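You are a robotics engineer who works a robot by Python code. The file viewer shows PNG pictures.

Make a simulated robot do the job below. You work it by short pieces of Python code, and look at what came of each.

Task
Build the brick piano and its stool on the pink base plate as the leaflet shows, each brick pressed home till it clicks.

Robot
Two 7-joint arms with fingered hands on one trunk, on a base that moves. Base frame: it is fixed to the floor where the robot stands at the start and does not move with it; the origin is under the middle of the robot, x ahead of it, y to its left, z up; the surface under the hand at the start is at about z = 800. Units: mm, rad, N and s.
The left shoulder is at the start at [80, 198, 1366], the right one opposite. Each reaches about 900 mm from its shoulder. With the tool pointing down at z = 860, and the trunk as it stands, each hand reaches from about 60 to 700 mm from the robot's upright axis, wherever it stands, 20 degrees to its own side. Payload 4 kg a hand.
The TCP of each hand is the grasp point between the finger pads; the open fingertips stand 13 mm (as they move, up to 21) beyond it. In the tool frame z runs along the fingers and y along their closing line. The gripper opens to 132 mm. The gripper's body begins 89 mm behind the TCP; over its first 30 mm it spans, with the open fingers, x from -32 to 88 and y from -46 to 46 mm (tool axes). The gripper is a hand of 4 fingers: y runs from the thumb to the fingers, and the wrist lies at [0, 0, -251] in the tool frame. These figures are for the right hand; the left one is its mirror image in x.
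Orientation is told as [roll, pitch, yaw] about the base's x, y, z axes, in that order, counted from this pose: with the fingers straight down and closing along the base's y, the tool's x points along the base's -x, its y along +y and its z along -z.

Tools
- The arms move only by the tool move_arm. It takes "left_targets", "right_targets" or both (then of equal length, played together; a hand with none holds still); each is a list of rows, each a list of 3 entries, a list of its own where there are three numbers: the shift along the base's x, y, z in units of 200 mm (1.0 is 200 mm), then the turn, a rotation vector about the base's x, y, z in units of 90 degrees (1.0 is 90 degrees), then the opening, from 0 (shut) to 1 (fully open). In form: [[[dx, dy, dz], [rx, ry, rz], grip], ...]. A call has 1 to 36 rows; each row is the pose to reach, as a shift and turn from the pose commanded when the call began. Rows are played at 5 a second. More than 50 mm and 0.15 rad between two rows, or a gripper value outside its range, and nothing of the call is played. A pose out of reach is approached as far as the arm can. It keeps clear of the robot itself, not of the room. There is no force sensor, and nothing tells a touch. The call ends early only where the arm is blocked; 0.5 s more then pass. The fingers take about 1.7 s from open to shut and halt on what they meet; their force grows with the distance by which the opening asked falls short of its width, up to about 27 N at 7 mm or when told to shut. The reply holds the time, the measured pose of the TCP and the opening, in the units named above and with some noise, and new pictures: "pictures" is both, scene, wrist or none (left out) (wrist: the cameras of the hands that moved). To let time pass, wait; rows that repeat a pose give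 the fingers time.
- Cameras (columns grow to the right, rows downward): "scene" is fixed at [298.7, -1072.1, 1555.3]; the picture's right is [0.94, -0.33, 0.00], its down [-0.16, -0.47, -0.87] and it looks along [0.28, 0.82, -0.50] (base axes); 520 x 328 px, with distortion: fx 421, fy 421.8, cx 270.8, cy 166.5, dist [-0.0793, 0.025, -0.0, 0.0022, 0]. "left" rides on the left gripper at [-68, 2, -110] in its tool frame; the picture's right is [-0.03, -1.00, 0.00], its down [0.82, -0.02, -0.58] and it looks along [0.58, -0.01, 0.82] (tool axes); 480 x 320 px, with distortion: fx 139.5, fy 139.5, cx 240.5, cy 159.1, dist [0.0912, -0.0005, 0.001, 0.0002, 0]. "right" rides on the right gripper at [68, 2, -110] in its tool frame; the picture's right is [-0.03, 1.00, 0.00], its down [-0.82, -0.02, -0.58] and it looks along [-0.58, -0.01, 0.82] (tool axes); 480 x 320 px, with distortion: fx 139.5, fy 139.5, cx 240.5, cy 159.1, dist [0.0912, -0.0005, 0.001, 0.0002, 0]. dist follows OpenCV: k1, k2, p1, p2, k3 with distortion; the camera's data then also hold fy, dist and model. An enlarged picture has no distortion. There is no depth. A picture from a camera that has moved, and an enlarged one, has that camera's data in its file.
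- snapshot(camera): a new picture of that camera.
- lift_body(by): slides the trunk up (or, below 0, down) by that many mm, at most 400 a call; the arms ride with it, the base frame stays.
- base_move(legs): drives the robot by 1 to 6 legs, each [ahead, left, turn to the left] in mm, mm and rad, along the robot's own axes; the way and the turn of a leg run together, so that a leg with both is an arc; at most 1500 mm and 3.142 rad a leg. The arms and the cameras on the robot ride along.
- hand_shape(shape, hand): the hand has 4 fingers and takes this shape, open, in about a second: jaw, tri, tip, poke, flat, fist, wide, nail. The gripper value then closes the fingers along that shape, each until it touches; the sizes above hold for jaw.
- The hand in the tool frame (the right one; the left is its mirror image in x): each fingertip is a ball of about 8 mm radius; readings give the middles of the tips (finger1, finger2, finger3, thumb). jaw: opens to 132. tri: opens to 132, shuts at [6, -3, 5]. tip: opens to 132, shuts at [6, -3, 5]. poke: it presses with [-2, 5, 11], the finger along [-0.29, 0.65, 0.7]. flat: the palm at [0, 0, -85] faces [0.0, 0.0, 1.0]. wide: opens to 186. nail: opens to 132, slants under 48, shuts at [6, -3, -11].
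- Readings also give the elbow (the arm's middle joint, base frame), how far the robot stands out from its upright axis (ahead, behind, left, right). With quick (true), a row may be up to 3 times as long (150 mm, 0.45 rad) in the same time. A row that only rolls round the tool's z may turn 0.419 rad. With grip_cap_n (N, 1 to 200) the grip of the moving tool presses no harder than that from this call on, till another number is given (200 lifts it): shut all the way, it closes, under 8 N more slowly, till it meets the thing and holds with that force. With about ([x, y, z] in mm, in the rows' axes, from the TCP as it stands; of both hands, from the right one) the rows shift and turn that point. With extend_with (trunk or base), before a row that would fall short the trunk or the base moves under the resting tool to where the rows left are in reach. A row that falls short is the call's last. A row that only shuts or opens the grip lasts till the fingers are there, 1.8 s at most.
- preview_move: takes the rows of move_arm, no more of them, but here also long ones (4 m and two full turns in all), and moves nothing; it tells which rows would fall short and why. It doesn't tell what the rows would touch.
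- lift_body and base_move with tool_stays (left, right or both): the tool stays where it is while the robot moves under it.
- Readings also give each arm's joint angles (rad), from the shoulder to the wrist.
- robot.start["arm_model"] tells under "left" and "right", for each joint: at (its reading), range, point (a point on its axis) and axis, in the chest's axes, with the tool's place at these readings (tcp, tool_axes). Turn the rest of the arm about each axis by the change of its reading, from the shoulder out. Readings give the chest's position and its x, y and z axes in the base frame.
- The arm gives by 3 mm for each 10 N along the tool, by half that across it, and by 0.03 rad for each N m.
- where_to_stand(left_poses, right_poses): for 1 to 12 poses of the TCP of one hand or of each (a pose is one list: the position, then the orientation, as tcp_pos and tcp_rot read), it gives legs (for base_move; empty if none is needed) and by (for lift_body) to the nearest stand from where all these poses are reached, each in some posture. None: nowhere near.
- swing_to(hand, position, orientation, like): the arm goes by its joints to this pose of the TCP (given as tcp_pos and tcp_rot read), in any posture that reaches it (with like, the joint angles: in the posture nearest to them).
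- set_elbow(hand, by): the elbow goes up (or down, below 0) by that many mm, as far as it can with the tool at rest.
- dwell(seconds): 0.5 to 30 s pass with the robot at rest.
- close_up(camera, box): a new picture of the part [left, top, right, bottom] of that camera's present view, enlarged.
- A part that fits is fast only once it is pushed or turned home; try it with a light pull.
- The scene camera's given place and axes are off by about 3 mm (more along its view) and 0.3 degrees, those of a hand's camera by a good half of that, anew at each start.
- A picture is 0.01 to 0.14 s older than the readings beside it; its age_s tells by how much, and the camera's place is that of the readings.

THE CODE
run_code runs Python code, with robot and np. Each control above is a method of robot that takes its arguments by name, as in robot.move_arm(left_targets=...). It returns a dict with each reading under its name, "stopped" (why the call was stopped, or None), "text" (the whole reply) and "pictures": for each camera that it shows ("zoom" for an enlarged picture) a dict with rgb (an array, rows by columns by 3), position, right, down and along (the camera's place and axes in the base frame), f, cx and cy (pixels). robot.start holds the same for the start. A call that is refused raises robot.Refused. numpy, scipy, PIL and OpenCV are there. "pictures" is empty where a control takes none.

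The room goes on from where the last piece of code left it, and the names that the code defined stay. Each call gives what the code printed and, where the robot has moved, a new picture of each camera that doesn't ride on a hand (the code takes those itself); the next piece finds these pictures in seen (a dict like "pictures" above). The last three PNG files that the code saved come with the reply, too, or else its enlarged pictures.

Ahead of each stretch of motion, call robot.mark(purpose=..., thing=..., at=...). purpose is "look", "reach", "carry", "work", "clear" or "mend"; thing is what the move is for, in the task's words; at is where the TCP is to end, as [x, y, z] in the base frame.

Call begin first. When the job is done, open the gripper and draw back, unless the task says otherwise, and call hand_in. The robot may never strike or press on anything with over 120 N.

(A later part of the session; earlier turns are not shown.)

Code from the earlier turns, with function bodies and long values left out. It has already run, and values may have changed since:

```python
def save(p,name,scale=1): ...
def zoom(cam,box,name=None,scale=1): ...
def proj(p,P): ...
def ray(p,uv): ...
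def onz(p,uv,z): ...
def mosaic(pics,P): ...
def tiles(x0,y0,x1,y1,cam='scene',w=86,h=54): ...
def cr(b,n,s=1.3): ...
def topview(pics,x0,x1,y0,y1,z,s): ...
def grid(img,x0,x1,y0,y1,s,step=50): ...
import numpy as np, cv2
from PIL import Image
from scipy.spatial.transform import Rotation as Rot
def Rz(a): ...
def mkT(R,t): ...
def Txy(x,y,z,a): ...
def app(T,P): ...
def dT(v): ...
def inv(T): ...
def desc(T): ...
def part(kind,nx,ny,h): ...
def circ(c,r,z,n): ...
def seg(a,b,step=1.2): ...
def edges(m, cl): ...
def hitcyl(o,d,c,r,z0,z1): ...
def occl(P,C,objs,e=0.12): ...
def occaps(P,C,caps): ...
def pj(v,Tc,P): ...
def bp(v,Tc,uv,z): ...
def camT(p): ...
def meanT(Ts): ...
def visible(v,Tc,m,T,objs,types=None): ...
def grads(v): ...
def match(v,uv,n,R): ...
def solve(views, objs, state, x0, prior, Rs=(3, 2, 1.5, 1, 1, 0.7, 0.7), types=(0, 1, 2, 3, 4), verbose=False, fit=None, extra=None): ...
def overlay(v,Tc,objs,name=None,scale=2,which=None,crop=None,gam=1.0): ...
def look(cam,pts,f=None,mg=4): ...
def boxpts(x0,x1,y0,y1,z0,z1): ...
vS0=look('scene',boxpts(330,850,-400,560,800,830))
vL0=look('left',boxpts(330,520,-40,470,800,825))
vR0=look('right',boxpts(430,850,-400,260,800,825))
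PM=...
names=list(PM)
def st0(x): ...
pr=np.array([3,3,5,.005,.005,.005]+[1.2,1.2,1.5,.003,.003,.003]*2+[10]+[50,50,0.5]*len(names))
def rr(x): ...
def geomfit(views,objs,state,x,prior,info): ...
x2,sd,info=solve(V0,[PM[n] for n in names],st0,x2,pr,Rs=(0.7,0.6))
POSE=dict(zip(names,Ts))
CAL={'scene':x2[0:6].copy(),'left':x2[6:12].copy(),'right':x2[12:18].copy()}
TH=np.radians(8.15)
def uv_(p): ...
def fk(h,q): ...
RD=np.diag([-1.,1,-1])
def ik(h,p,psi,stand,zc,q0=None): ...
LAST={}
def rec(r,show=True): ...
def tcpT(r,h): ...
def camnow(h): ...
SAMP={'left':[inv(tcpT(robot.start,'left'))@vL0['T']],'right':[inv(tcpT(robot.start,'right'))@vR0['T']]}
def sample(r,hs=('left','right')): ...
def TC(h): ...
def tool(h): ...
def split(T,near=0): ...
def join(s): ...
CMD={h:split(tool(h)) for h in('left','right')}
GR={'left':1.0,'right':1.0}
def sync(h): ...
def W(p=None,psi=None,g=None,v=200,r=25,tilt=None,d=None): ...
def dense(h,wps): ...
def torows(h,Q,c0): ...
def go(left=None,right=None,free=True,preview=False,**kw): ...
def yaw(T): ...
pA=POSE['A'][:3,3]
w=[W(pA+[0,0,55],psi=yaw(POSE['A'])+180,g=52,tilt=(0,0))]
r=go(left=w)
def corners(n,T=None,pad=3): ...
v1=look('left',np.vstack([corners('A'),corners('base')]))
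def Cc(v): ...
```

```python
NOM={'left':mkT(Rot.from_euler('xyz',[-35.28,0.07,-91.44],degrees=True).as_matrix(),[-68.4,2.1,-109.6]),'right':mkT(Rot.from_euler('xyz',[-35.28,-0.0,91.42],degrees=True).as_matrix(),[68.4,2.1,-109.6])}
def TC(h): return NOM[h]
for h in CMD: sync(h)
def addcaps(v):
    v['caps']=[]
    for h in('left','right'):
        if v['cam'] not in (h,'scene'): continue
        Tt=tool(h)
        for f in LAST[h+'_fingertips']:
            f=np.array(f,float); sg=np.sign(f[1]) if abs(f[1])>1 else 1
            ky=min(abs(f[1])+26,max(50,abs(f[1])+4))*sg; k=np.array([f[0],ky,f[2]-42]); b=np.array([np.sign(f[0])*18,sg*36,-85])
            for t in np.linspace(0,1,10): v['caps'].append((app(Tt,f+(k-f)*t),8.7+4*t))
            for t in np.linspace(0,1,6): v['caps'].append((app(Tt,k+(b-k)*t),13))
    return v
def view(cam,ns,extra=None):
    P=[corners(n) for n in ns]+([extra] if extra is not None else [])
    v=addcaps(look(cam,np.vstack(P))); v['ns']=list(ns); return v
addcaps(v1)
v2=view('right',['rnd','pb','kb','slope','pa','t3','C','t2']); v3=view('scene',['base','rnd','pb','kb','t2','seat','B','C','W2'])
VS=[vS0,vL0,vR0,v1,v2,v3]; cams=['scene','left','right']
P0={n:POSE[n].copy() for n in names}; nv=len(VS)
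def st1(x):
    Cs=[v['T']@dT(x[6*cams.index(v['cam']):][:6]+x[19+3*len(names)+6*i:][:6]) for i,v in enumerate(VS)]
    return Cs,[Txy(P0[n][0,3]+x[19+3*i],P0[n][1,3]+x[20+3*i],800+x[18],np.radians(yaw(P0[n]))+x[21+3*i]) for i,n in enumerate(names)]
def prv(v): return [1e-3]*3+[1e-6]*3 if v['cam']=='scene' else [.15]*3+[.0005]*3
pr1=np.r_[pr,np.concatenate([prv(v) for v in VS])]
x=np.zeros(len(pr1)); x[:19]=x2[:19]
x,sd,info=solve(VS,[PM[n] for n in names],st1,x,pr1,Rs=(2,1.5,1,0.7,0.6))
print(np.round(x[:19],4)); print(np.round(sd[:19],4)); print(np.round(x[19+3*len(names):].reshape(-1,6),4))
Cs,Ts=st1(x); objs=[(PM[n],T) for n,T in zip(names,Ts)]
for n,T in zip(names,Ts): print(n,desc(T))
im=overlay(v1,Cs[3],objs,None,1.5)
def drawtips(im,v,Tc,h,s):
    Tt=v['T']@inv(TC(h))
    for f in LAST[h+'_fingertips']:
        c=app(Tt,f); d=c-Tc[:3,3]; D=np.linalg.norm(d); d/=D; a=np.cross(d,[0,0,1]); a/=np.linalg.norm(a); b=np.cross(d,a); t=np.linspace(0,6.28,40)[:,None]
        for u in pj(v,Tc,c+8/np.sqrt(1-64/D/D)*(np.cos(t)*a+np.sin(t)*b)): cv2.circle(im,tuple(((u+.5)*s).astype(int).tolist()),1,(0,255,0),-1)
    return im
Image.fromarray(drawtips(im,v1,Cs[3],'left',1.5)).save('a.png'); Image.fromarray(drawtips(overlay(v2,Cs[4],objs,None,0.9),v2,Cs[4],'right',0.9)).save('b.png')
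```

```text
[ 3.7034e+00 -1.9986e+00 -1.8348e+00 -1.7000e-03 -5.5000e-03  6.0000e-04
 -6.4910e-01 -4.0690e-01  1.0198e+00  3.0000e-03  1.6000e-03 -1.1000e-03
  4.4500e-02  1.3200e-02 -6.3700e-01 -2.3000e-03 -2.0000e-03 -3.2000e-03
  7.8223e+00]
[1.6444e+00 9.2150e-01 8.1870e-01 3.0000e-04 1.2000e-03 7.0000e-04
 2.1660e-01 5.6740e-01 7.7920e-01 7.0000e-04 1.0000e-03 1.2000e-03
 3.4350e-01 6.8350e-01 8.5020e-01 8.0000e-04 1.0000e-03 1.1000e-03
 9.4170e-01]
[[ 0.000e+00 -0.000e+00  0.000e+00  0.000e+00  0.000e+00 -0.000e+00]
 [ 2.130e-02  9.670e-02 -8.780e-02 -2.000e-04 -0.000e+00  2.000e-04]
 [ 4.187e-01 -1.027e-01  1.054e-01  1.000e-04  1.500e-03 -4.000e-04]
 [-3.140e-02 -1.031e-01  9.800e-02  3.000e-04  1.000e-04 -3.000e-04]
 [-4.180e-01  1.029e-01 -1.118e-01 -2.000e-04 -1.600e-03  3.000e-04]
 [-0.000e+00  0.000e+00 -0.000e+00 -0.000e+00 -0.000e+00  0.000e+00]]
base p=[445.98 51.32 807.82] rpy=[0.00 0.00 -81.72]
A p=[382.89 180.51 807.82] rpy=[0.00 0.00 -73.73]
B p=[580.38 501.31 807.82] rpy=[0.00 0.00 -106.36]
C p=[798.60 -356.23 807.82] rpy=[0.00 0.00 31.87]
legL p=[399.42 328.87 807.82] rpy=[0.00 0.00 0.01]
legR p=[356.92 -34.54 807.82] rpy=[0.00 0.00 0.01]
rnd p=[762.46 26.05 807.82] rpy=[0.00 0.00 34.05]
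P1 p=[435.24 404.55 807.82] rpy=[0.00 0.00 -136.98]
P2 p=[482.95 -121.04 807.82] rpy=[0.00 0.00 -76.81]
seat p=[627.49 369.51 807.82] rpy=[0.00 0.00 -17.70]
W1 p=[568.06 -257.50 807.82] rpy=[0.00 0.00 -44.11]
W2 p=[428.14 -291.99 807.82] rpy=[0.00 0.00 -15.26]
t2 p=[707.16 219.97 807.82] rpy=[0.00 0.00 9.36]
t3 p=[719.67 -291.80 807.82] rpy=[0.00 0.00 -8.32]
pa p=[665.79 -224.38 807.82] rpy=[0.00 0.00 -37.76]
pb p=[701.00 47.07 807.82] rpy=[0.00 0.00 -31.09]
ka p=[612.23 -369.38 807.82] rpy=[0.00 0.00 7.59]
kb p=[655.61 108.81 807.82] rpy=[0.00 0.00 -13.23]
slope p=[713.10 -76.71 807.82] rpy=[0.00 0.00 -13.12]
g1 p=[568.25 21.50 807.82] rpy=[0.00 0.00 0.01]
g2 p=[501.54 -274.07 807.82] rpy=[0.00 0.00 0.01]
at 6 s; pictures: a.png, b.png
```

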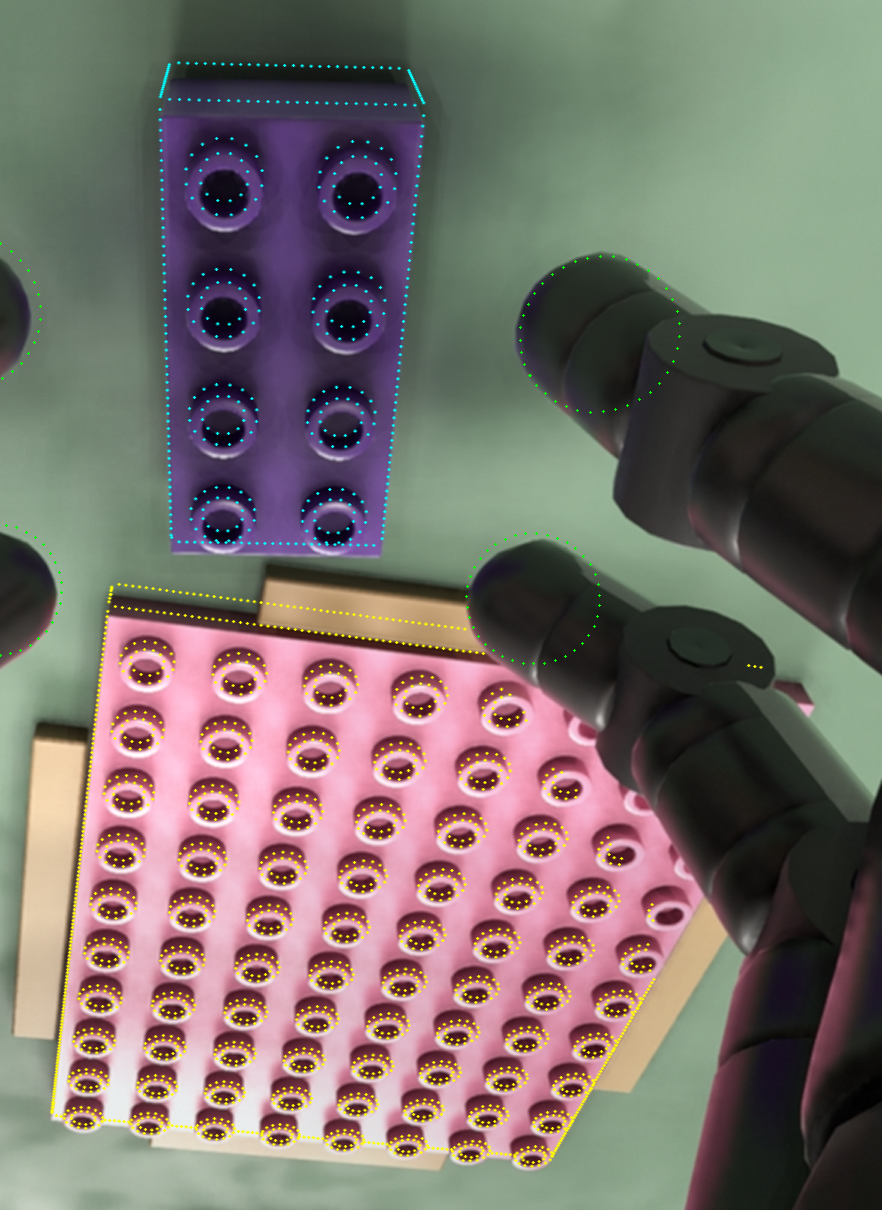

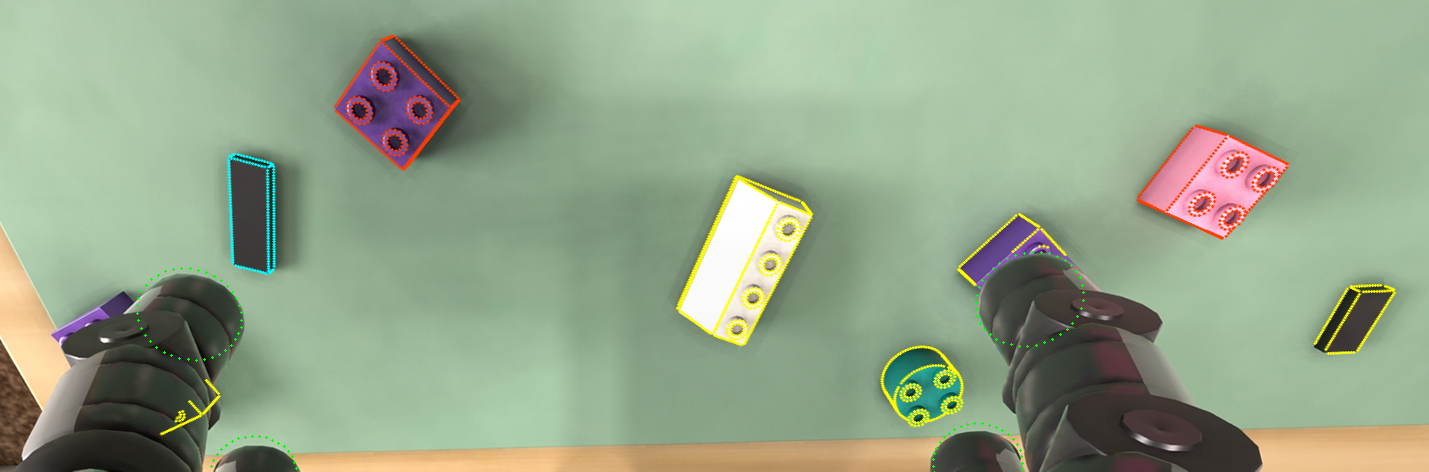

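```python
def coarse(views,Cs,objs,idx,rng=(3,3,2),step=0.4,yaws=(0,),types=(0,1,2,3,4),cap=10,R=None):
    ax=[np.arange(-int(r/step),int(r/step)+1)*step for r in rng]; D=np.stack(np.meshgrid(*ax,indexing='ij'),-1).reshape(-1,3)
    if R is not None: D=D@R.T
    best=(-1,None,None)
    for a in yaws:
        tot=np.zeros(len(D)); cnt=0; ob=list(objs)
        for i in idx: ob[i]=(objs[i][0],objs[i][1]@Txy(0,0,0,np.radians(a)))
        for v,C_ in zip(views,Cs):
            gx,gy=grads(v)
            for i in idx:
                p,ty,uv,n,sc=visible(v,C_,ob[i][0],ob[i][1],ob,types)
                if len(p)<3: continue
                k=np.random.default_rng(0).permutation(len(p))[:700]; p,uv,n=p[k],uv[k],n[k]; P=app(ob[i][1],p)
                J=np.stack([pj(v,C_,P+e)-uv for e in np.eye(3)],-1)
                for s0 in range(0,len(D),1500):
                    q=(uv[None]+np.einsum('nij,dj->dni',J,D[s0:s0+1500])).astype(np.float32)
                    A_=cv2.remap(gx,q[...,0],q[...,1],cv2.INTER_LINEAR); B_=cv2.remap(gy,q[...,0],q[...,1],cv2.INTER_LINEAR)
                    gn=np.linalg.norm(A_*n[None,:,0:1].astype(np.float32)+B_*n[None,:,1:2].astype(np.float32),axis=-1)
                    tot[s0:s0+1500]+=np.tanh(gn/cap).sum(1)
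                cnt+=len(p)
        tot/=max(cnt,1); j=tot.argmax()
        if tot[j]>best[0]: best=(tot[j],D[j],a)
    return best
s_,d_,_=coarse([v1],[Cc(v1)],objs,[0,1]); print(s_,d_)
def prv(v): return [1e-3]*3+[1e-6]*3 if v['cam']=='scene' else [.5]*3+[.0015]*3
pr1=np.r_[pr,np.concatenate([prv(v) for v in VS])]
o=19+3*len(names); x[6:12]=CAL['left']; x[o+6:o+12]=0; x[o+18:o+24]=np.r_[-v1['T'][:3,:3].T@d_,0,0,0]
x,sd,info=solve(VS,[PM[n] for n in names],st1,x,pr1,Rs=(0.7,0.7,0.6,0.5))
np.set_printoptions(suppress=True,linewidth=160)
print(np.round(x[:19],4)); print(np.round(sd[:19],4)); print(np.round(x[o:].reshape(-1,6),4))
Cs,Ts=st1(x); objs=[(PM[n],T) for n,T in zip(names,Ts)]
for n,T in list(zip(names,Ts))[:4]: print(n,desc(T))
Image.fromarray(drawtips(overlay(v1,Cs[3],objs,None,1.5),v1,Cs[3],'left',1.5)).save('a.png')
```

```text
0.8584753342947486 [ 0.4 -1.2  1.6]
[ 1.9236 -1.7493 -2.5607 -0.0018 -0.0036  0.0017 -0.1291 -1.3807  0.2387  0.0015  0.001   0.0002 -0.7924  0.0594 -0.8715 -0.002  -0.0028 -0.0009  7.9852]
[1.7428 0.9581 0.8922 0.0003 0.0013 0.0008 0.4486 0.6598 0.8485 0.0012 0.0013 0.0015 0.5898 0.7731 0.9168 0.0013 0.0013 0.0015 0.9681]
[[ 0.     -0.      0.      0.      0.     -0.    ]
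 [ 0.0232  0.2045 -0.2709 -0.0004 -0.0008  0.0006]
 [ 0.6163 -0.1955  0.1966 -0.0004  0.0012 -0.0009]
 [-0.0456 -0.4442  0.2974  0.0007  0.0011 -0.0005]
 [-0.7539  0.2059 -0.2935 -0.0001 -0.0019  0.0006]
 [-0.      0.     -0.     -0.     -0.      0.    ]]
base p=[446.42 50.79 807.99] rpy=[0.00 0.00 -81.83]
A p=[383.64 180.06 807.99] rpy=[0.00 0.00 -73.82]
B p=[581.79 500.47 807.99] rpy=[0.00 0.00 -106.49]
C p=[798.14 -357.48 807.99] rpy=[0.00 0.00 31.74]
at 6 s; pictures: a.png
```

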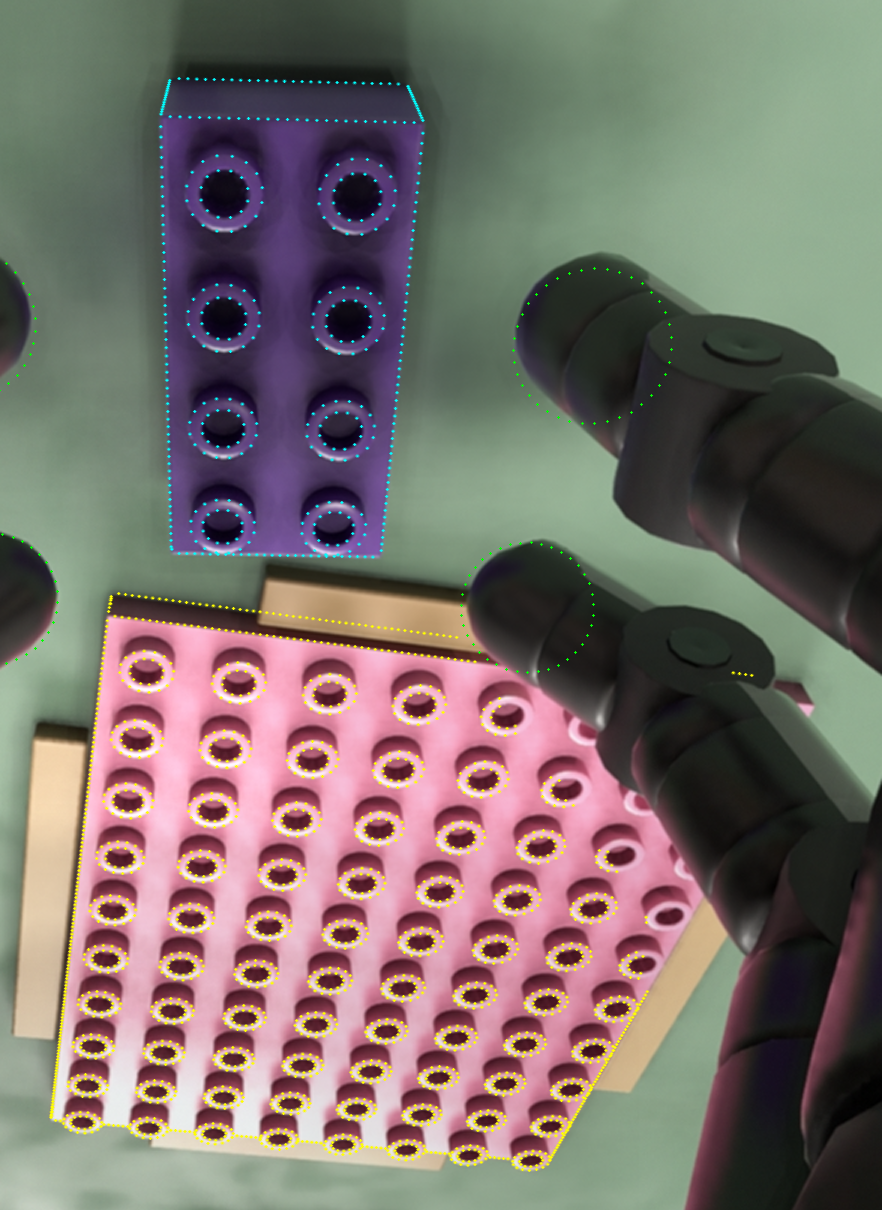

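```python
POSE=dict(zip(names,Ts)); CAL={c:x[6*i:6*i+6].copy() for i,c in enumerate(cams)}; Z0=800+x[18]
SLOT=dict(A=(-32,32,6.4),C=(32,32,6.4),legL=(-56,-8,6.4),legR=(56,-8,6.4),rnd=(0,-48,6.4),P1=(-32,16,25.6),P2=(32,16,25.6),seat=(0,-48,25.6),
 W1=(-32,0,32),W2=(32,0,32),t2=(-32,8,38.4),t3=(24,8,38.4),pb=(-48,32,32),pa=(48,32,32),B=(0,32,32),kb=(-48,32,51.2),ka=(48,32,51.2),slope=(0,32,51.2),g1=(-56,40,70.4),g2=(56,40,70.4))
BUILT=['base']; HELD={}; SYM={}
def slotT(n): return POSE['base']@Txy(*SLOT[n],np.radians(SYM.get(n,0)))
def find(h,n,show='a.png',rng=(3,3,1.6),yaws=(0,),sz=1.0):
    v=view(h,[n],corners(n,pad=14)); C_=Cc(v); T0=POSE[n].copy()
    s_,d_,a_=coarse([v],[C_],[(PM[n],T0)],[0],rng=rng,yaws=yaws)
    f=lambda x:([C_],[Txy(*(T0[:3,3]+x[:3]),np.radians(yaw(T0))+x[3])])
    x,sd,info=solve([v],[PM[n]],f,np.r_[d_,np.radians(a_)],[5,5,sz,0.2 if PM[n]['nx']>1 else 1e-4],Rs=(0.8,0.6,0.5,0.4),verbose=True)
    T=f(x)[1][0]; print('found',n,desc(T),'shift',np.round(x[:3],2),'sd',np.round(sd,2),'score %.2f'%s_)
    if show: overlay(v,C_,[(PM[n],T)],show,1.5)
    return T
TA=find('left','A')
```

```text
view 0 obj 0 n 434 / 439 med 0.24 px (0.05 mm)
found A p=[383.64 179.74 808.53] rpy=[0.00 0.00 -73.90] shift [-0.01 -0.32  0.54] sd [0.06 0.11 0.25 0.  ] score 0.88
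at 6 s; pictures: a.png
```

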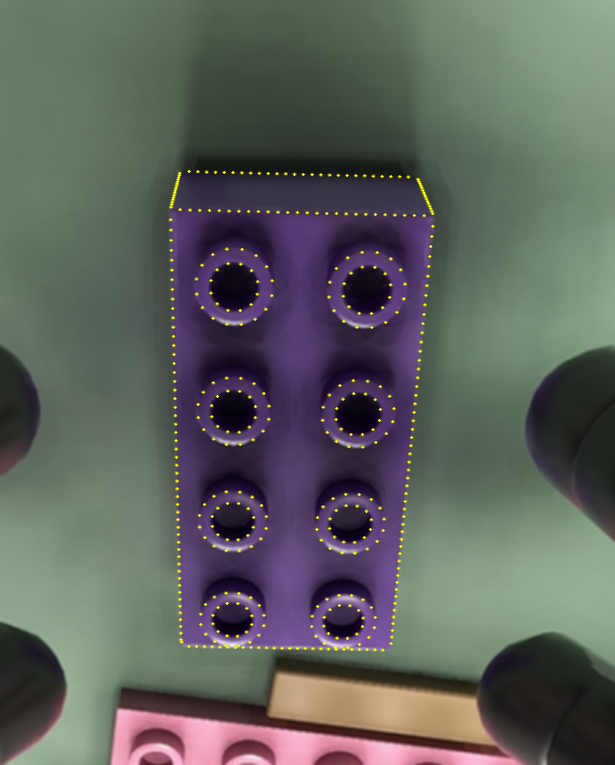

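```python
def grip(h,w,n=1,**kw):
    r=rec(robot.move_arm(**{h+'_targets':[[[0,0,0],[0,0,0],w/132]]*n},**kw)); GR[h]=w/132
    print(h,'t=%.1f'%r['clock'],'width',r[h+'_width'],'tips',r[h+'_fingertips'],'off',np.round(split(tool(h),CMD[h][5])[:3]-CMD[h][:3],2)); return r
def inhand(h,n,Tg,show='a.png',rng=(2.4,2.4,1.6),yaws=(0,),st=1.5,sr=0.05):
    # Tg: guess in reported frame
    v=addcaps(look(h,corners(n,Tg,pad=12))); C_=Cc(v)
    s_,d_,a_=coarse([v],[C_],[(PM[n],Tg)],[0],rng=rng,yaws=yaws)
    f=lambda x:([C_],[Tg@dT(x)]); ry=sr if PM[n]['nx']>1 else 1e-4
    x,sd,info=solve([v],[PM[n]],f,np.r_[Tg[:3,:3].T@d_,0,0,np.radians(a_)],[3,3,st,sr,sr,ry],Rs=(1,0.8,0.6,0.5,0.4),verbose=True)
    T=f(x)[1][0]; Tt=v['T']@inv(TC(h)); HELD[h]=(n,inv(Tt)@T)
    print('held',n,desc(T),'| in tool',desc(mkT(RD,[0,0,0])@HELD[h][1]),'sd',np.round(sd[:3],2),np.round(np.degrees(sd[3:]),2),'score %.2f'%s_)
    if show: Image.fromarray(drawtips(overlay(v,C_,[(PM[n],T)],None,1.5),v,C_,h,1.5)).save(show)
    return T
pg=TA[:3,3]+[0,0,20]
r=go(left=[W(pg,psi=yaw(TA)+180,tilt=(0,0),g=46,v=80)])
r=grip('left',23)
T=inhand('left','A',TA)
```

```text
left t=6.6 rows 3 at [384.03 181.62 827.83] psi 106.12 tilt [0.28 0.14] | err [ 0.39  1.88 -0.7 ] mm [0.28 0.14 0.02] deg | w 45.4 elbow [75.9, 172.1, 1049.7]
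left t=8.1 width 24.4 tips [[-17.5, 18.1, 3.2], [17.8, 18.0, 4.2], [18.1, -18.0, 4.2], [-18.3, -18.4, 4.3]] off [ 0.2  -0.56  2.15]
 view 0 obj 0 n 361 / 364 med 0.32 px (0.05 mm)
held A p=[384.62 179.72 808.12] rpy=[-0.06 -0.26 -73.61] | in tool p=[-1.40 -0.01 -21.86] rpy=[-0.04 -0.28 -179.89] sd [0.15 0.15 0.19] [0.39 0.21 0.15] score 0.90
at 8 s; pictures: scene, a.png
```

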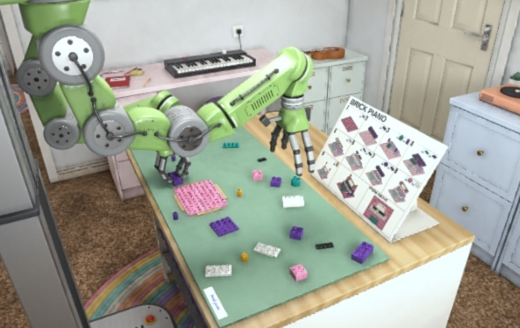

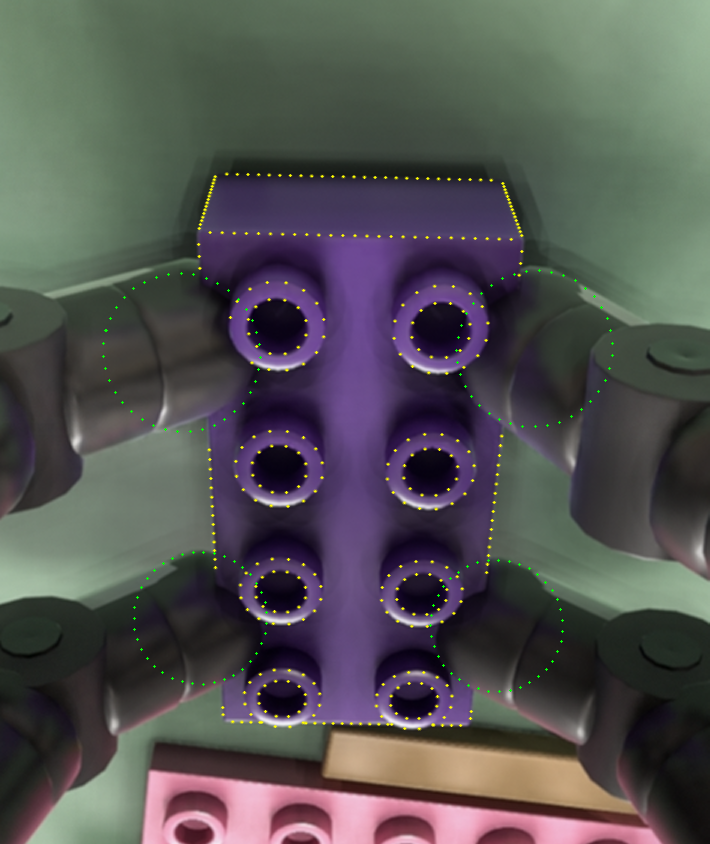

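```python
vs=look('scene',corners('A',pad=45)+[0,0,10]); Cs_=Cc(vs)
im=overlay(vs,Cs_,[(PM['A'],T)],None,4,gam=0.7)
Tt=tool('left')
def drawtipsT(im,v,Tc,Tt,tips,s):
    for f in tips:
        c=app(Tt,f); d=c-Tc[:3,3]; D=np.linalg.norm(d); d/=D; a=np.cross(d,[0,0,1]); a/=np.linalg.norm(a); b=np.cross(d,a); t=np.linspace(0,6.28,40)[:,None]
        for u in pj(v,Tc,c+8/np.sqrt(1-64/D/D)*(np.cos(t)*a+np.sin(t)*b)): cv2.circle(im,tuple(((u+.5)*s).astype(int).tolist()),1,(0,255,0),-1)
    return im
Image.fromarray(drawtipsT(im,vs,Cs_,Tt,LAST['left_fingertips'],4)).save('a.png')
Image.fromarray((255*(vs['rgb']/255)**0.7).astype(np.uint8)).resize((vs['rgb'].shape[1]*4,vs['rgb'].shape[0]*4),Image.LANCZOS).save('b.png')
print(LAST['text'])
```

```text
clock: 8.1
left_tcp_pos: [383.6, 180.8, 829.7]
left_tcp_rot: [-0.001, -0.002, 1.854]
left_width: 24.4
left_shape: jaw
left_fingertips: [[-17.5, 18.1, 3.2], [17.8, 18.0, 4.2], [18.1, -18.0, 4.2], [-18.3, -18.4, 4.3]]
left_joint angles: [-0.115, -0.539, 0.469, 1.852, 2.347, 2.225, -0.536]
left_elbow: [76.3, 171.7, 1048.3]
right_tcp_pos: [676.4, -140.3, 1011.1]
right_tcp_rot: [-0.001, 0.002, 0.142]
right_width: 132.1
right_shape: jaw
right_fingertips: [[17.9, 72.9, 4.9], [-17.5, 74.0, 5.1], [-17.3, -74.0, 4.9], [18.1, -74.4, 5.5]]
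right_joint angles: [-0.016, 0.215, 0.857, 0.979, 1.88, 2.826, 0.325]
right_elbow: [389.4, -187.9, 1149.6]
left joints allow a turn about the tool's z of: [2.618, -3.491]
trunk travel left (down, up): [-775.0, 65.0]
robot x, y, heading: [86.9, -33.4, 0.144]
stands out: [626.0, 275.0, 275.0, 275.0]
chest position: [87.5, -32.2, 1366.0]
chest axes: [[0.99, 0.1409, -0.0016], [-0.1409, 0.99, 0.0001], [0.0016, 0.0001, 1.0]]
at 8 s; pictures: a.png, b.png
```

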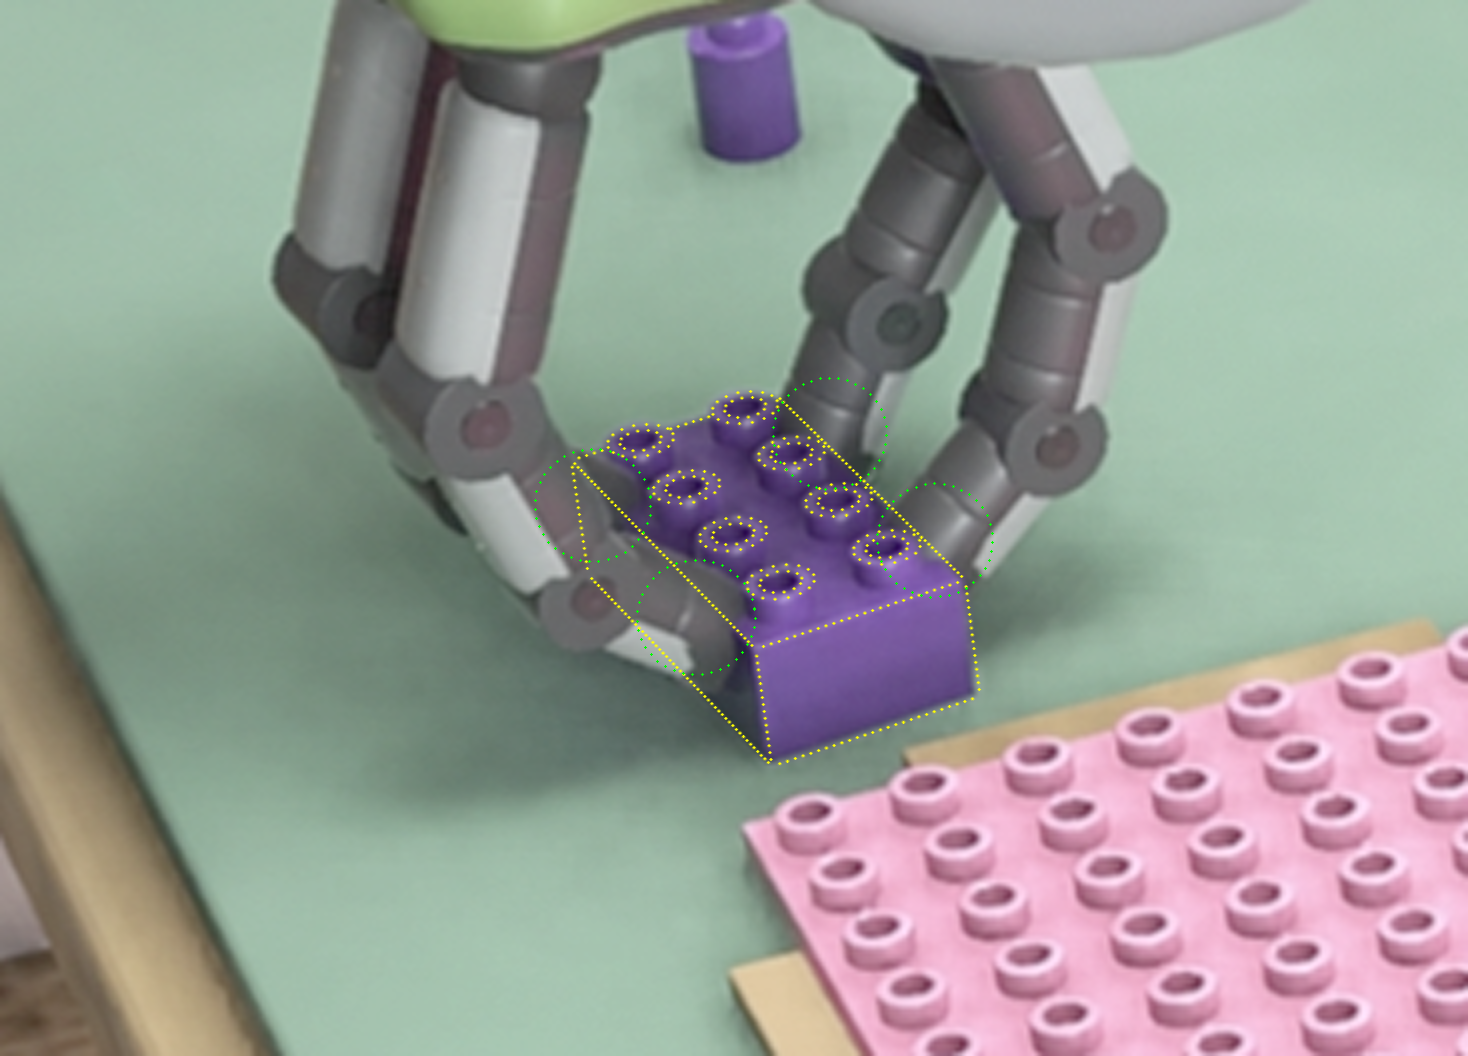

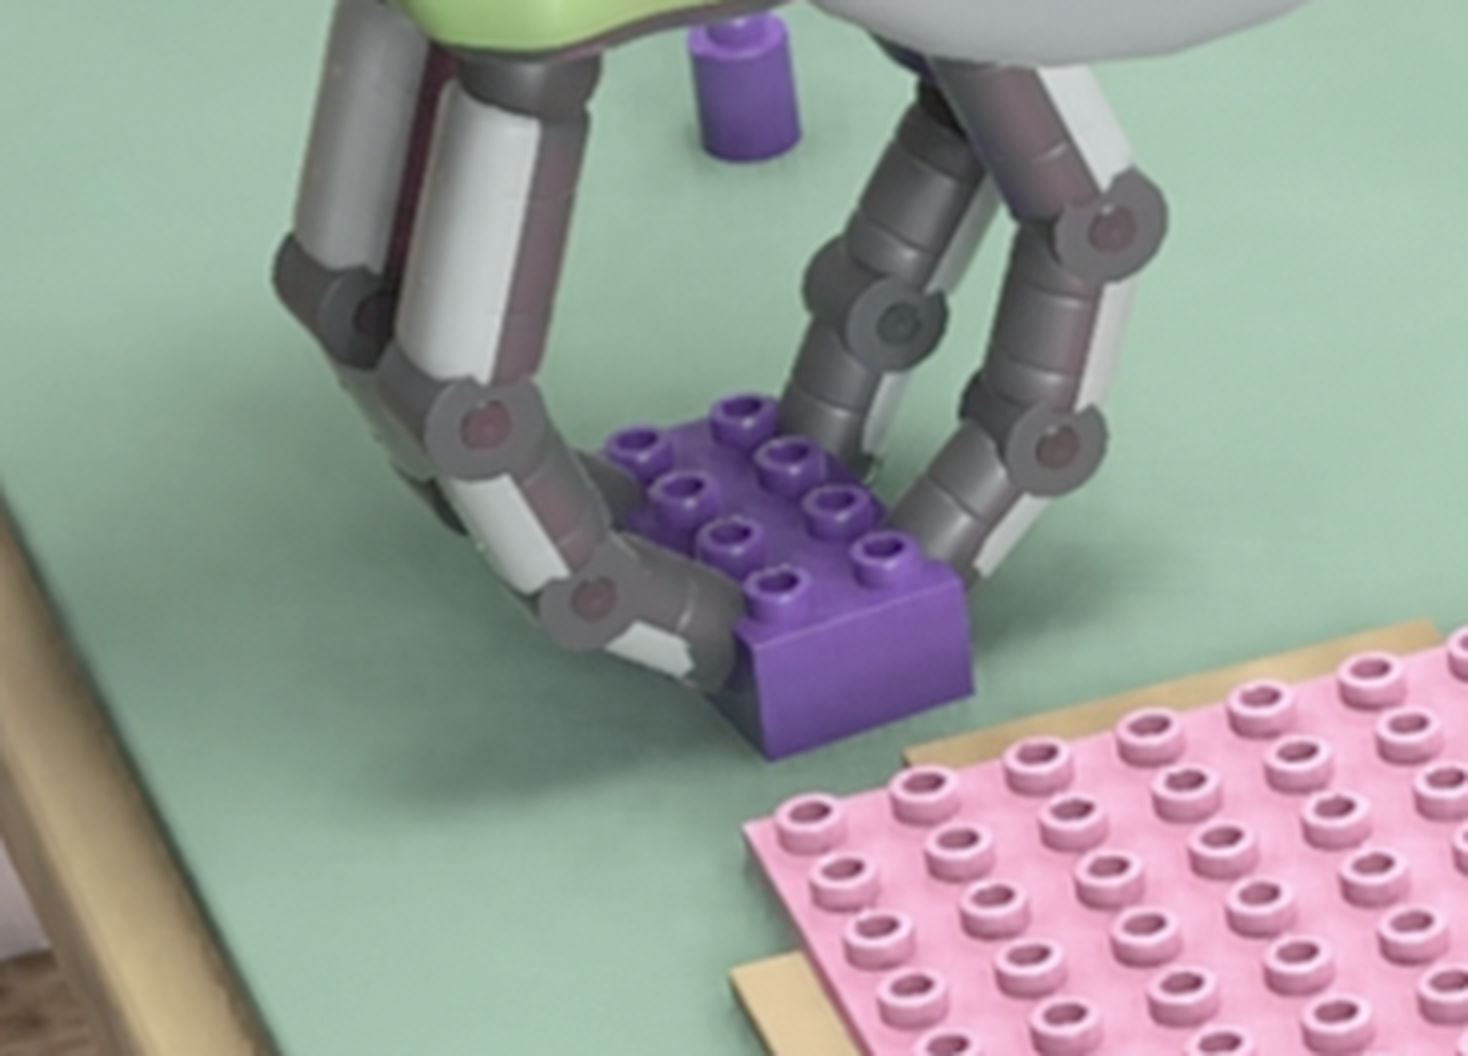

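```python
robot.mark(purpose='carry',thing='purple 2x4 brick',at=(slotT('A')[:3,3]+[0,0,22]).tolist())
r=go(left=[W(d=[0,0,26],v=80)]); print(r['left_fingertips'])
T=inhand('left','A',tool('left')@HELD['left'][1],rng=(1.6,1.6,4))
```

```text
left t=9.2 rows 3 at [382.84 181.09 854.94] psi 106.22 tilt [0.04 0.05] | err [-1.19 -0.53  1.11] mm [-0.24 -0.1   0.11] deg | w 24.1 elbow [76.1, 176.4, 1052.4]
[[-17.5, 19.1, 4.8], [18.5, 18.9, 5.6], [18.8, -19.0, 5.3], [-17.8, -19.4, 4.7]]
 view 0 obj 0 n 362 / 373 med 0.25 px (0.04 mm)
held A p=[383.25 179.70 832.12] rpy=[0.00 -0.07 -73.82] | in tool p=[-1.47 -0.02 -22.82] rpy=[0.04 -0.12 179.96] sd [0.14 0.15 0.19] [0.4  0.21 0.15] score 0.93
at 9 s; pictures: scene, a.png
```

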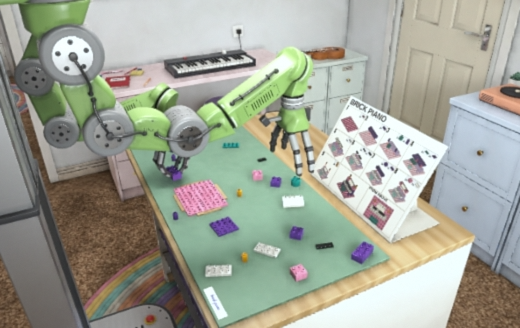

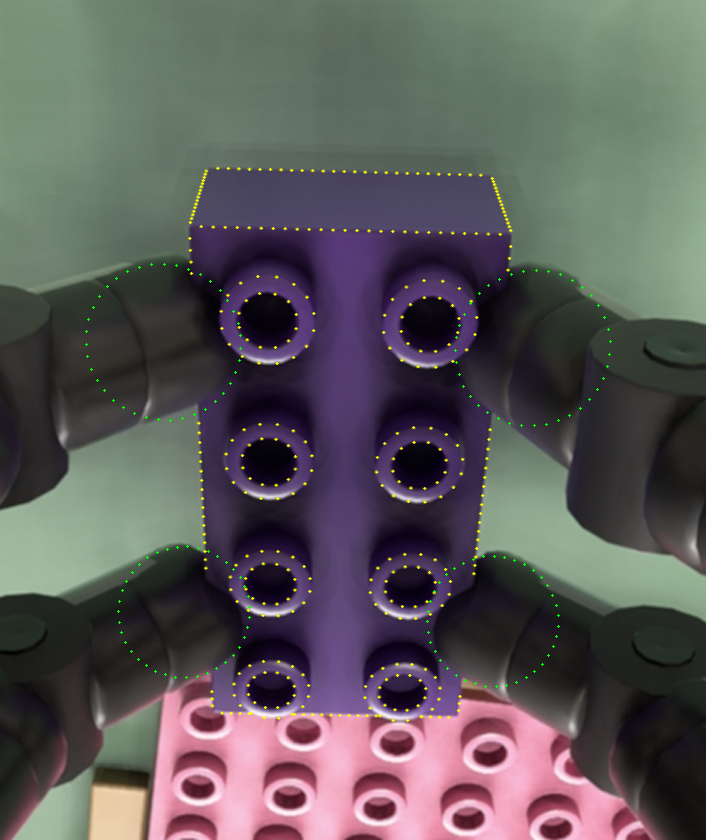

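```python
DEV={'left':np.eye(4),'right':np.eye(4)}   # model = DEV @ reported
def toolfor(h,n,up=0,off=(0,0),Tt=None):
    Tt=slotT(n) if Tt is None else Tt
    return inv(DEV[h])@Tt@Txy(off[0],off[1],up,0)@inv(HELD[h][1])
def WT(h,T,**k):
    s=split(T,k.pop('near',CMD[h][5])); return W(s[:3],psi=np.degrees(s[5]),tilt=s[3:5],**k)
def built(): return [(PM[n],POSE['base'] if n=='base' else slotT(n)) for n in BUILT]
def gauge(h,n,Tg=None,rng=(1.6,1.6,1.6),yaws=(0,),scene=True,show=True,pad=34,sr=0.05,rngc=(2,2,2),store=True):
    # fit hand camera to the structure, and part n (held or set down) in both cameras
    ob=built(); nb=len(ob); Tt=tool(h) if h else None
    if Tg is None: Tg=DEV[h]@Tt@HELD[h][1]
    vs=[];C0=[]
    if h:
        v=addcaps(look(h,np.vstack([corners(n,inv(DEV[h])@Tg,pad=pad),corners(n,inv(DEV[h])@slotT(n),pad=pad)]))); C_=DEV[h]@Cc(v)
        s1,d1,_=coarse([v],[C_],ob+[(PM[n],Tg)],list(range(nb)),rng=rngc); C_=Txy(*(-d1),0)@C_
        if HELD.get(h) and HELD[h][0]==n: Tg=Txy(*(-d1),0)@Tg
        vs.append(v);C0.append(C_)
    if scene:
        v=addcaps(look('scene',np.vstack([corners('base'),corners(n,Tg,pad=8)]))); C_=Cc(v)
        s1,d1,_=coarse([v],[C_],ob+[(PM[n],Tg)],list(range(nb)),rng=(1.6,1.6,0)); vs.append(v);C0.append(Txy(*(-d1),0)@C_)
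    s2,d2,a2=coarse(vs,C0,ob+[(PM[n],Tg)],[nb],rng=rng,yaws=yaws)
    c=slotT(n)[:3,3]; Tc_=Txy(*c,0)
    def f(x): return [Tc_@dT(x[6+6*i:12+6*i])@inv(Tc_)@C0[i] for i in range(len(vs))],[o[1] for o in ob]+[Tg@dT(x[:6])]
    ry=sr if PM[n]['nx']>1 else 1e-4
    pri=[3,3,2,sr,sr,ry]+sum([[1,1,1,.004,.004,.004] if v['cam']!='scene' else [.7,.7,.05,1e-4,1e-4,.004] for v in vs],[])
    x,sd,info=solve(vs,[o[0] for o in ob]+[PM[n]],f,np.r_[Tg[:3,:3].T@d2,0,0,np.radians(a2),np.zeros(6*len(vs))],pri,Rs=(1,0.7,0.6,0.5,0.4))
    Cs,Ts=f(x); E=inv(slotT(n))@Ts[-1]
    if PM[n]['nx']==1: E=mkT(Rz(np.radians(SYM.get(n,0))).T@POSE['base'][:3,:3].T@Ts[-1][:3,:3]@Rz(-np.radians(yaw(Ts[-1])-yaw(slotT(n)))),E[:3,3])
    Eb=Txy(0,0,0,np.radians(SYM.get(n,0)))@E@Txy(0,0,0,-np.radians(SYM.get(n,0)))
    print('GAUGE',n,'off slot (right,back,up):',desc(Eb),'sd',np.round(sd[:3],2),np.round(np.degrees(sd[3:6]),2),'score %.2f'%s2)
    print('   ',[(vs[i[0]]['cam'],len(i[2]),i[3][9],round(float(np.median(abs(i[2])/i[3][8])),2)) for i in info if i[1]==nb and len(i[2])], 'scene shift',np.round((Cs[-1]@inv(Cc(vs[-1]))@Tc_)[:3,3]-c,2) if scene else '')
    if h and store:
        DEV[h]=Cs[0]@inv(Cc(vs[0])); print('    dev',np.round(app(DEV[h],c)-c,2),np.round(np.degrees(Rot.from_matrix(DEV[h][:3,:3]).as_rotvec()),2))
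        if HELD.get(h) and HELD[h][0]==n: HELD[h]=(n,inv(DEV[h]@Tt)@Ts[-1]); print('    in tool',desc(mkT(RD,[0,0,0])@HELD[h][1]))
    if show:
        al=[(o[0],T) for o,T in zip(ob,Ts)]+[(PM[n],Ts[-1])]; ims=[]
        for v,C_ in zip(vs,Cs):
            s=min(4,800/v['rgb'].shape[0]); ims.append(overlay(v,C_,al,None,s,gam=0.8))
        Hh=max(i.shape[0] for i in ims); Image.fromarray(np.hstack([np.pad(i,((0,Hh-i.shape[0]),(0,0),(0,0))) for i in ims])).save('g.png')
    global GV; GV=(vs,Cs,Ts[-1])
    return Eb
SYM['A']=0
r=go(left=[WT('left',toolfor('left','A',17),r=12),WT('left',toolfor('left','A',8.5),v=40)])
E=gauge('left','A')
```

```text
left t=11.0 rows 6 at [472.09  89.58 845.11] psi 98.43 tilt [0.07 0.06] | err [-1.25  1.15 -0.6 ] mm [-0.04  0.    0.22] deg | w 22.8 elbow [174.3, 163.7, 1046.7]
GAUGE A off slot (right,back,up): p=[-1.15 -0.01 8.12] rpy=[-0.42 0.17 0.42] sd [0.11 0.14 0.13] [0.37 0.21 0.13] score 0.89
    [('left', 362, 373, 0.06), ('scene', 311, 359, 0.2)] scene shift [0.06 0.09 0.  ]
    dev [ 1.03 -0.31 -0.03] [0.02 0.1  0.06]
    in tool p=[-1.16 -0.09 -22.58] rpy=[-0.28 0.05 -179.91]
at 11 s; pictures: scene, g.png
```

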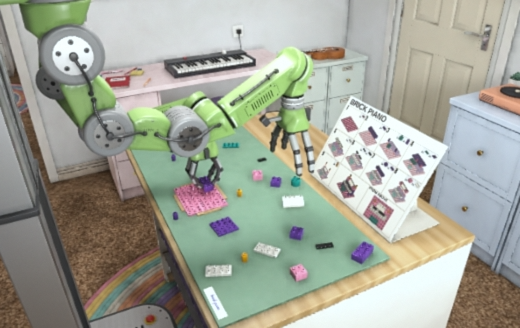

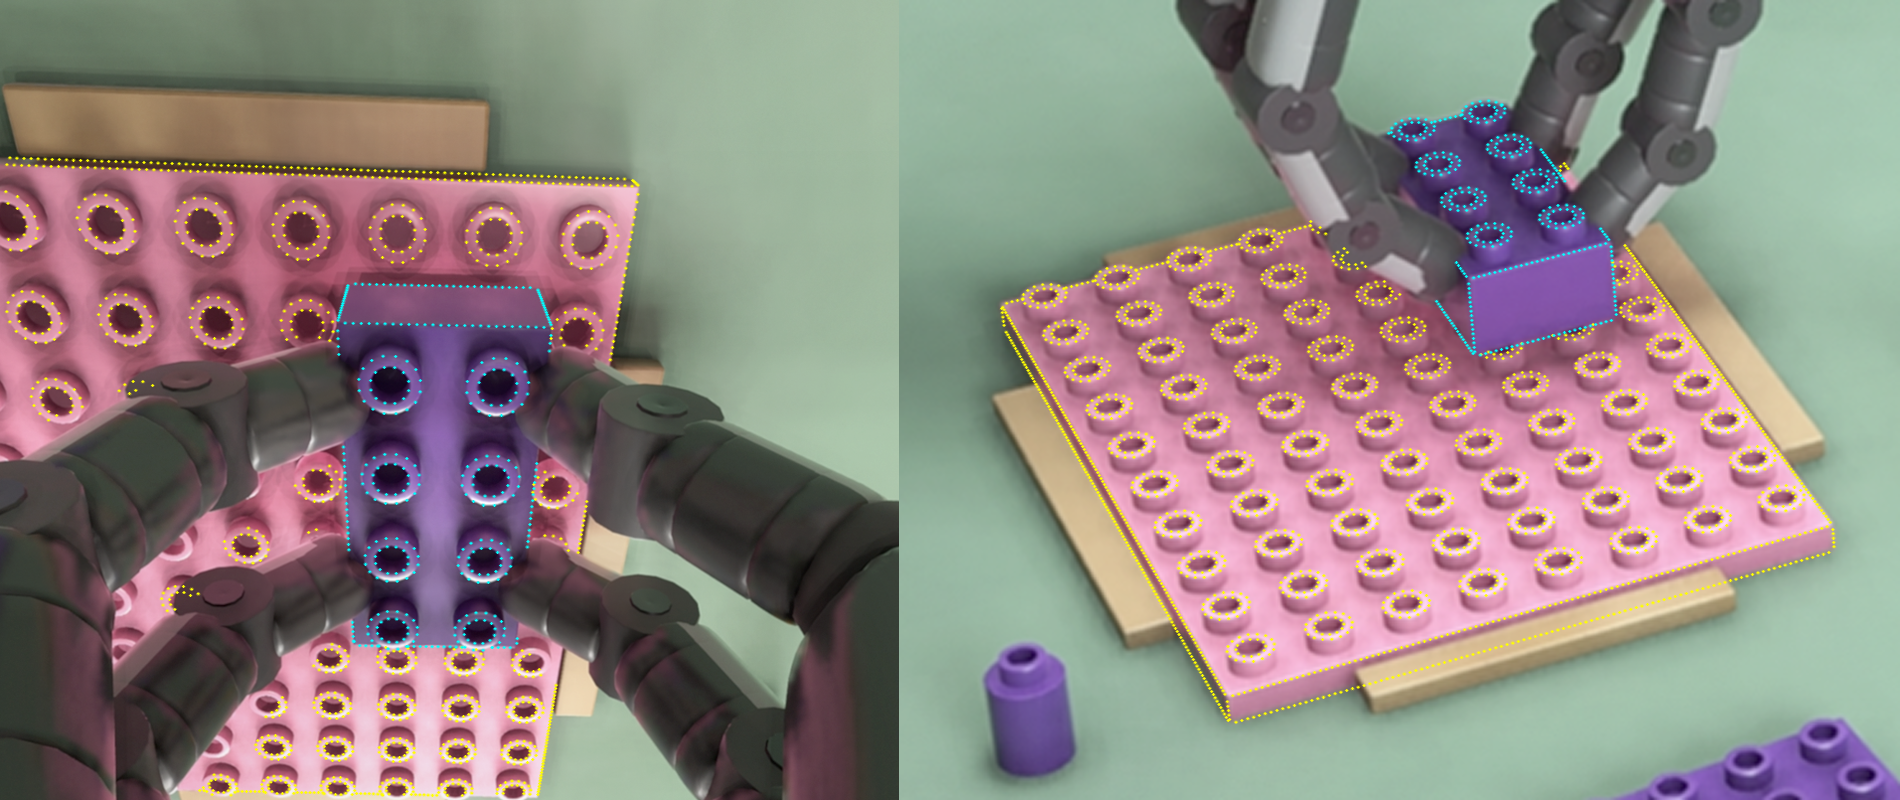

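```python
def where(h):
    n=HELD[h][0]; E=inv(slotT(n))@DEV[h]@tool(h)@HELD[h][1]; a=np.radians(SYM.get(n,0)); E=Txy(0,0,0,a)@E@Txy(0,0,0,-a); print('  by arm:',desc(E)); return E
r=go(left=[WT('left',toolfor('left','A',5.2),v=20)]); where('left')
```

```text
left t=11.7 rows 1 at [472.68  88.02 842.08] psi 97.99 tilt [-0.07 -0.47] | err [ 0.58 -0.46 -0.1 ] mm [-0.04 -0.09 -0.02] deg | w 23.2 elbow [173.9, 166.4, 1045.0]
  by arm: p=[0.55 0.54 5.10] rpy=[0.08 -0.05 -0.02]
at 12 s; pictures: scene
```

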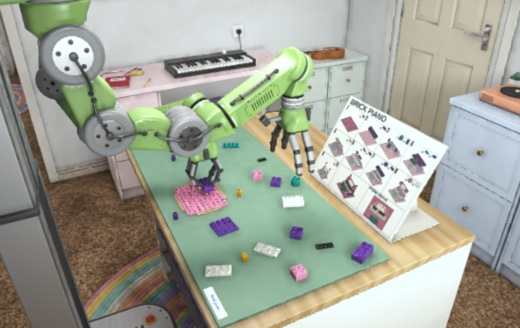

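```python
robot.mark(purpose='work',thing='purple 2x4 brick',at=toolfor('left','A',0)[:3,3].tolist())
r=go(left=[WT('left',toolfor('left','A',1.5),v=20)],free=False); where('left'); print(r['left_fingertips'])
E=gauge('left','A',store=False)
```

```text
left t=12.4 rows 1 at [475.03  88.43 844.85] psi 97.97 tilt [-0.07 -0.82] | err [ 2.91 -0.05  6.37] mm [-0.03 -0.44 -0.04] deg | w 22.7 elbow [173.3, 165.8, 1042.5]
  by arm: p=[0.51 3.06 7.87] rpy=[0.43 -0.09 -0.04]
[[-18.1, 16.9, 3.8], [18.0, 17.3, 3.6], [18.0, -17.4, 3.7], [-17.9, -17.1, 3.3]]
GAUGE A off slot (right,back,up): p=[-0.69 0.79 4.93] rpy=[1.61 -0.42 0.38] sd [0.18 0.23 0.25] [0.68 0.35 0.28] score 0.59
    [('left', 193, 328, 0.15), ('scene', 117, 310, 0.35)] scene shift [-0.04  0.01  0.  ]
at 12 s; pictures: scene, g.png
```

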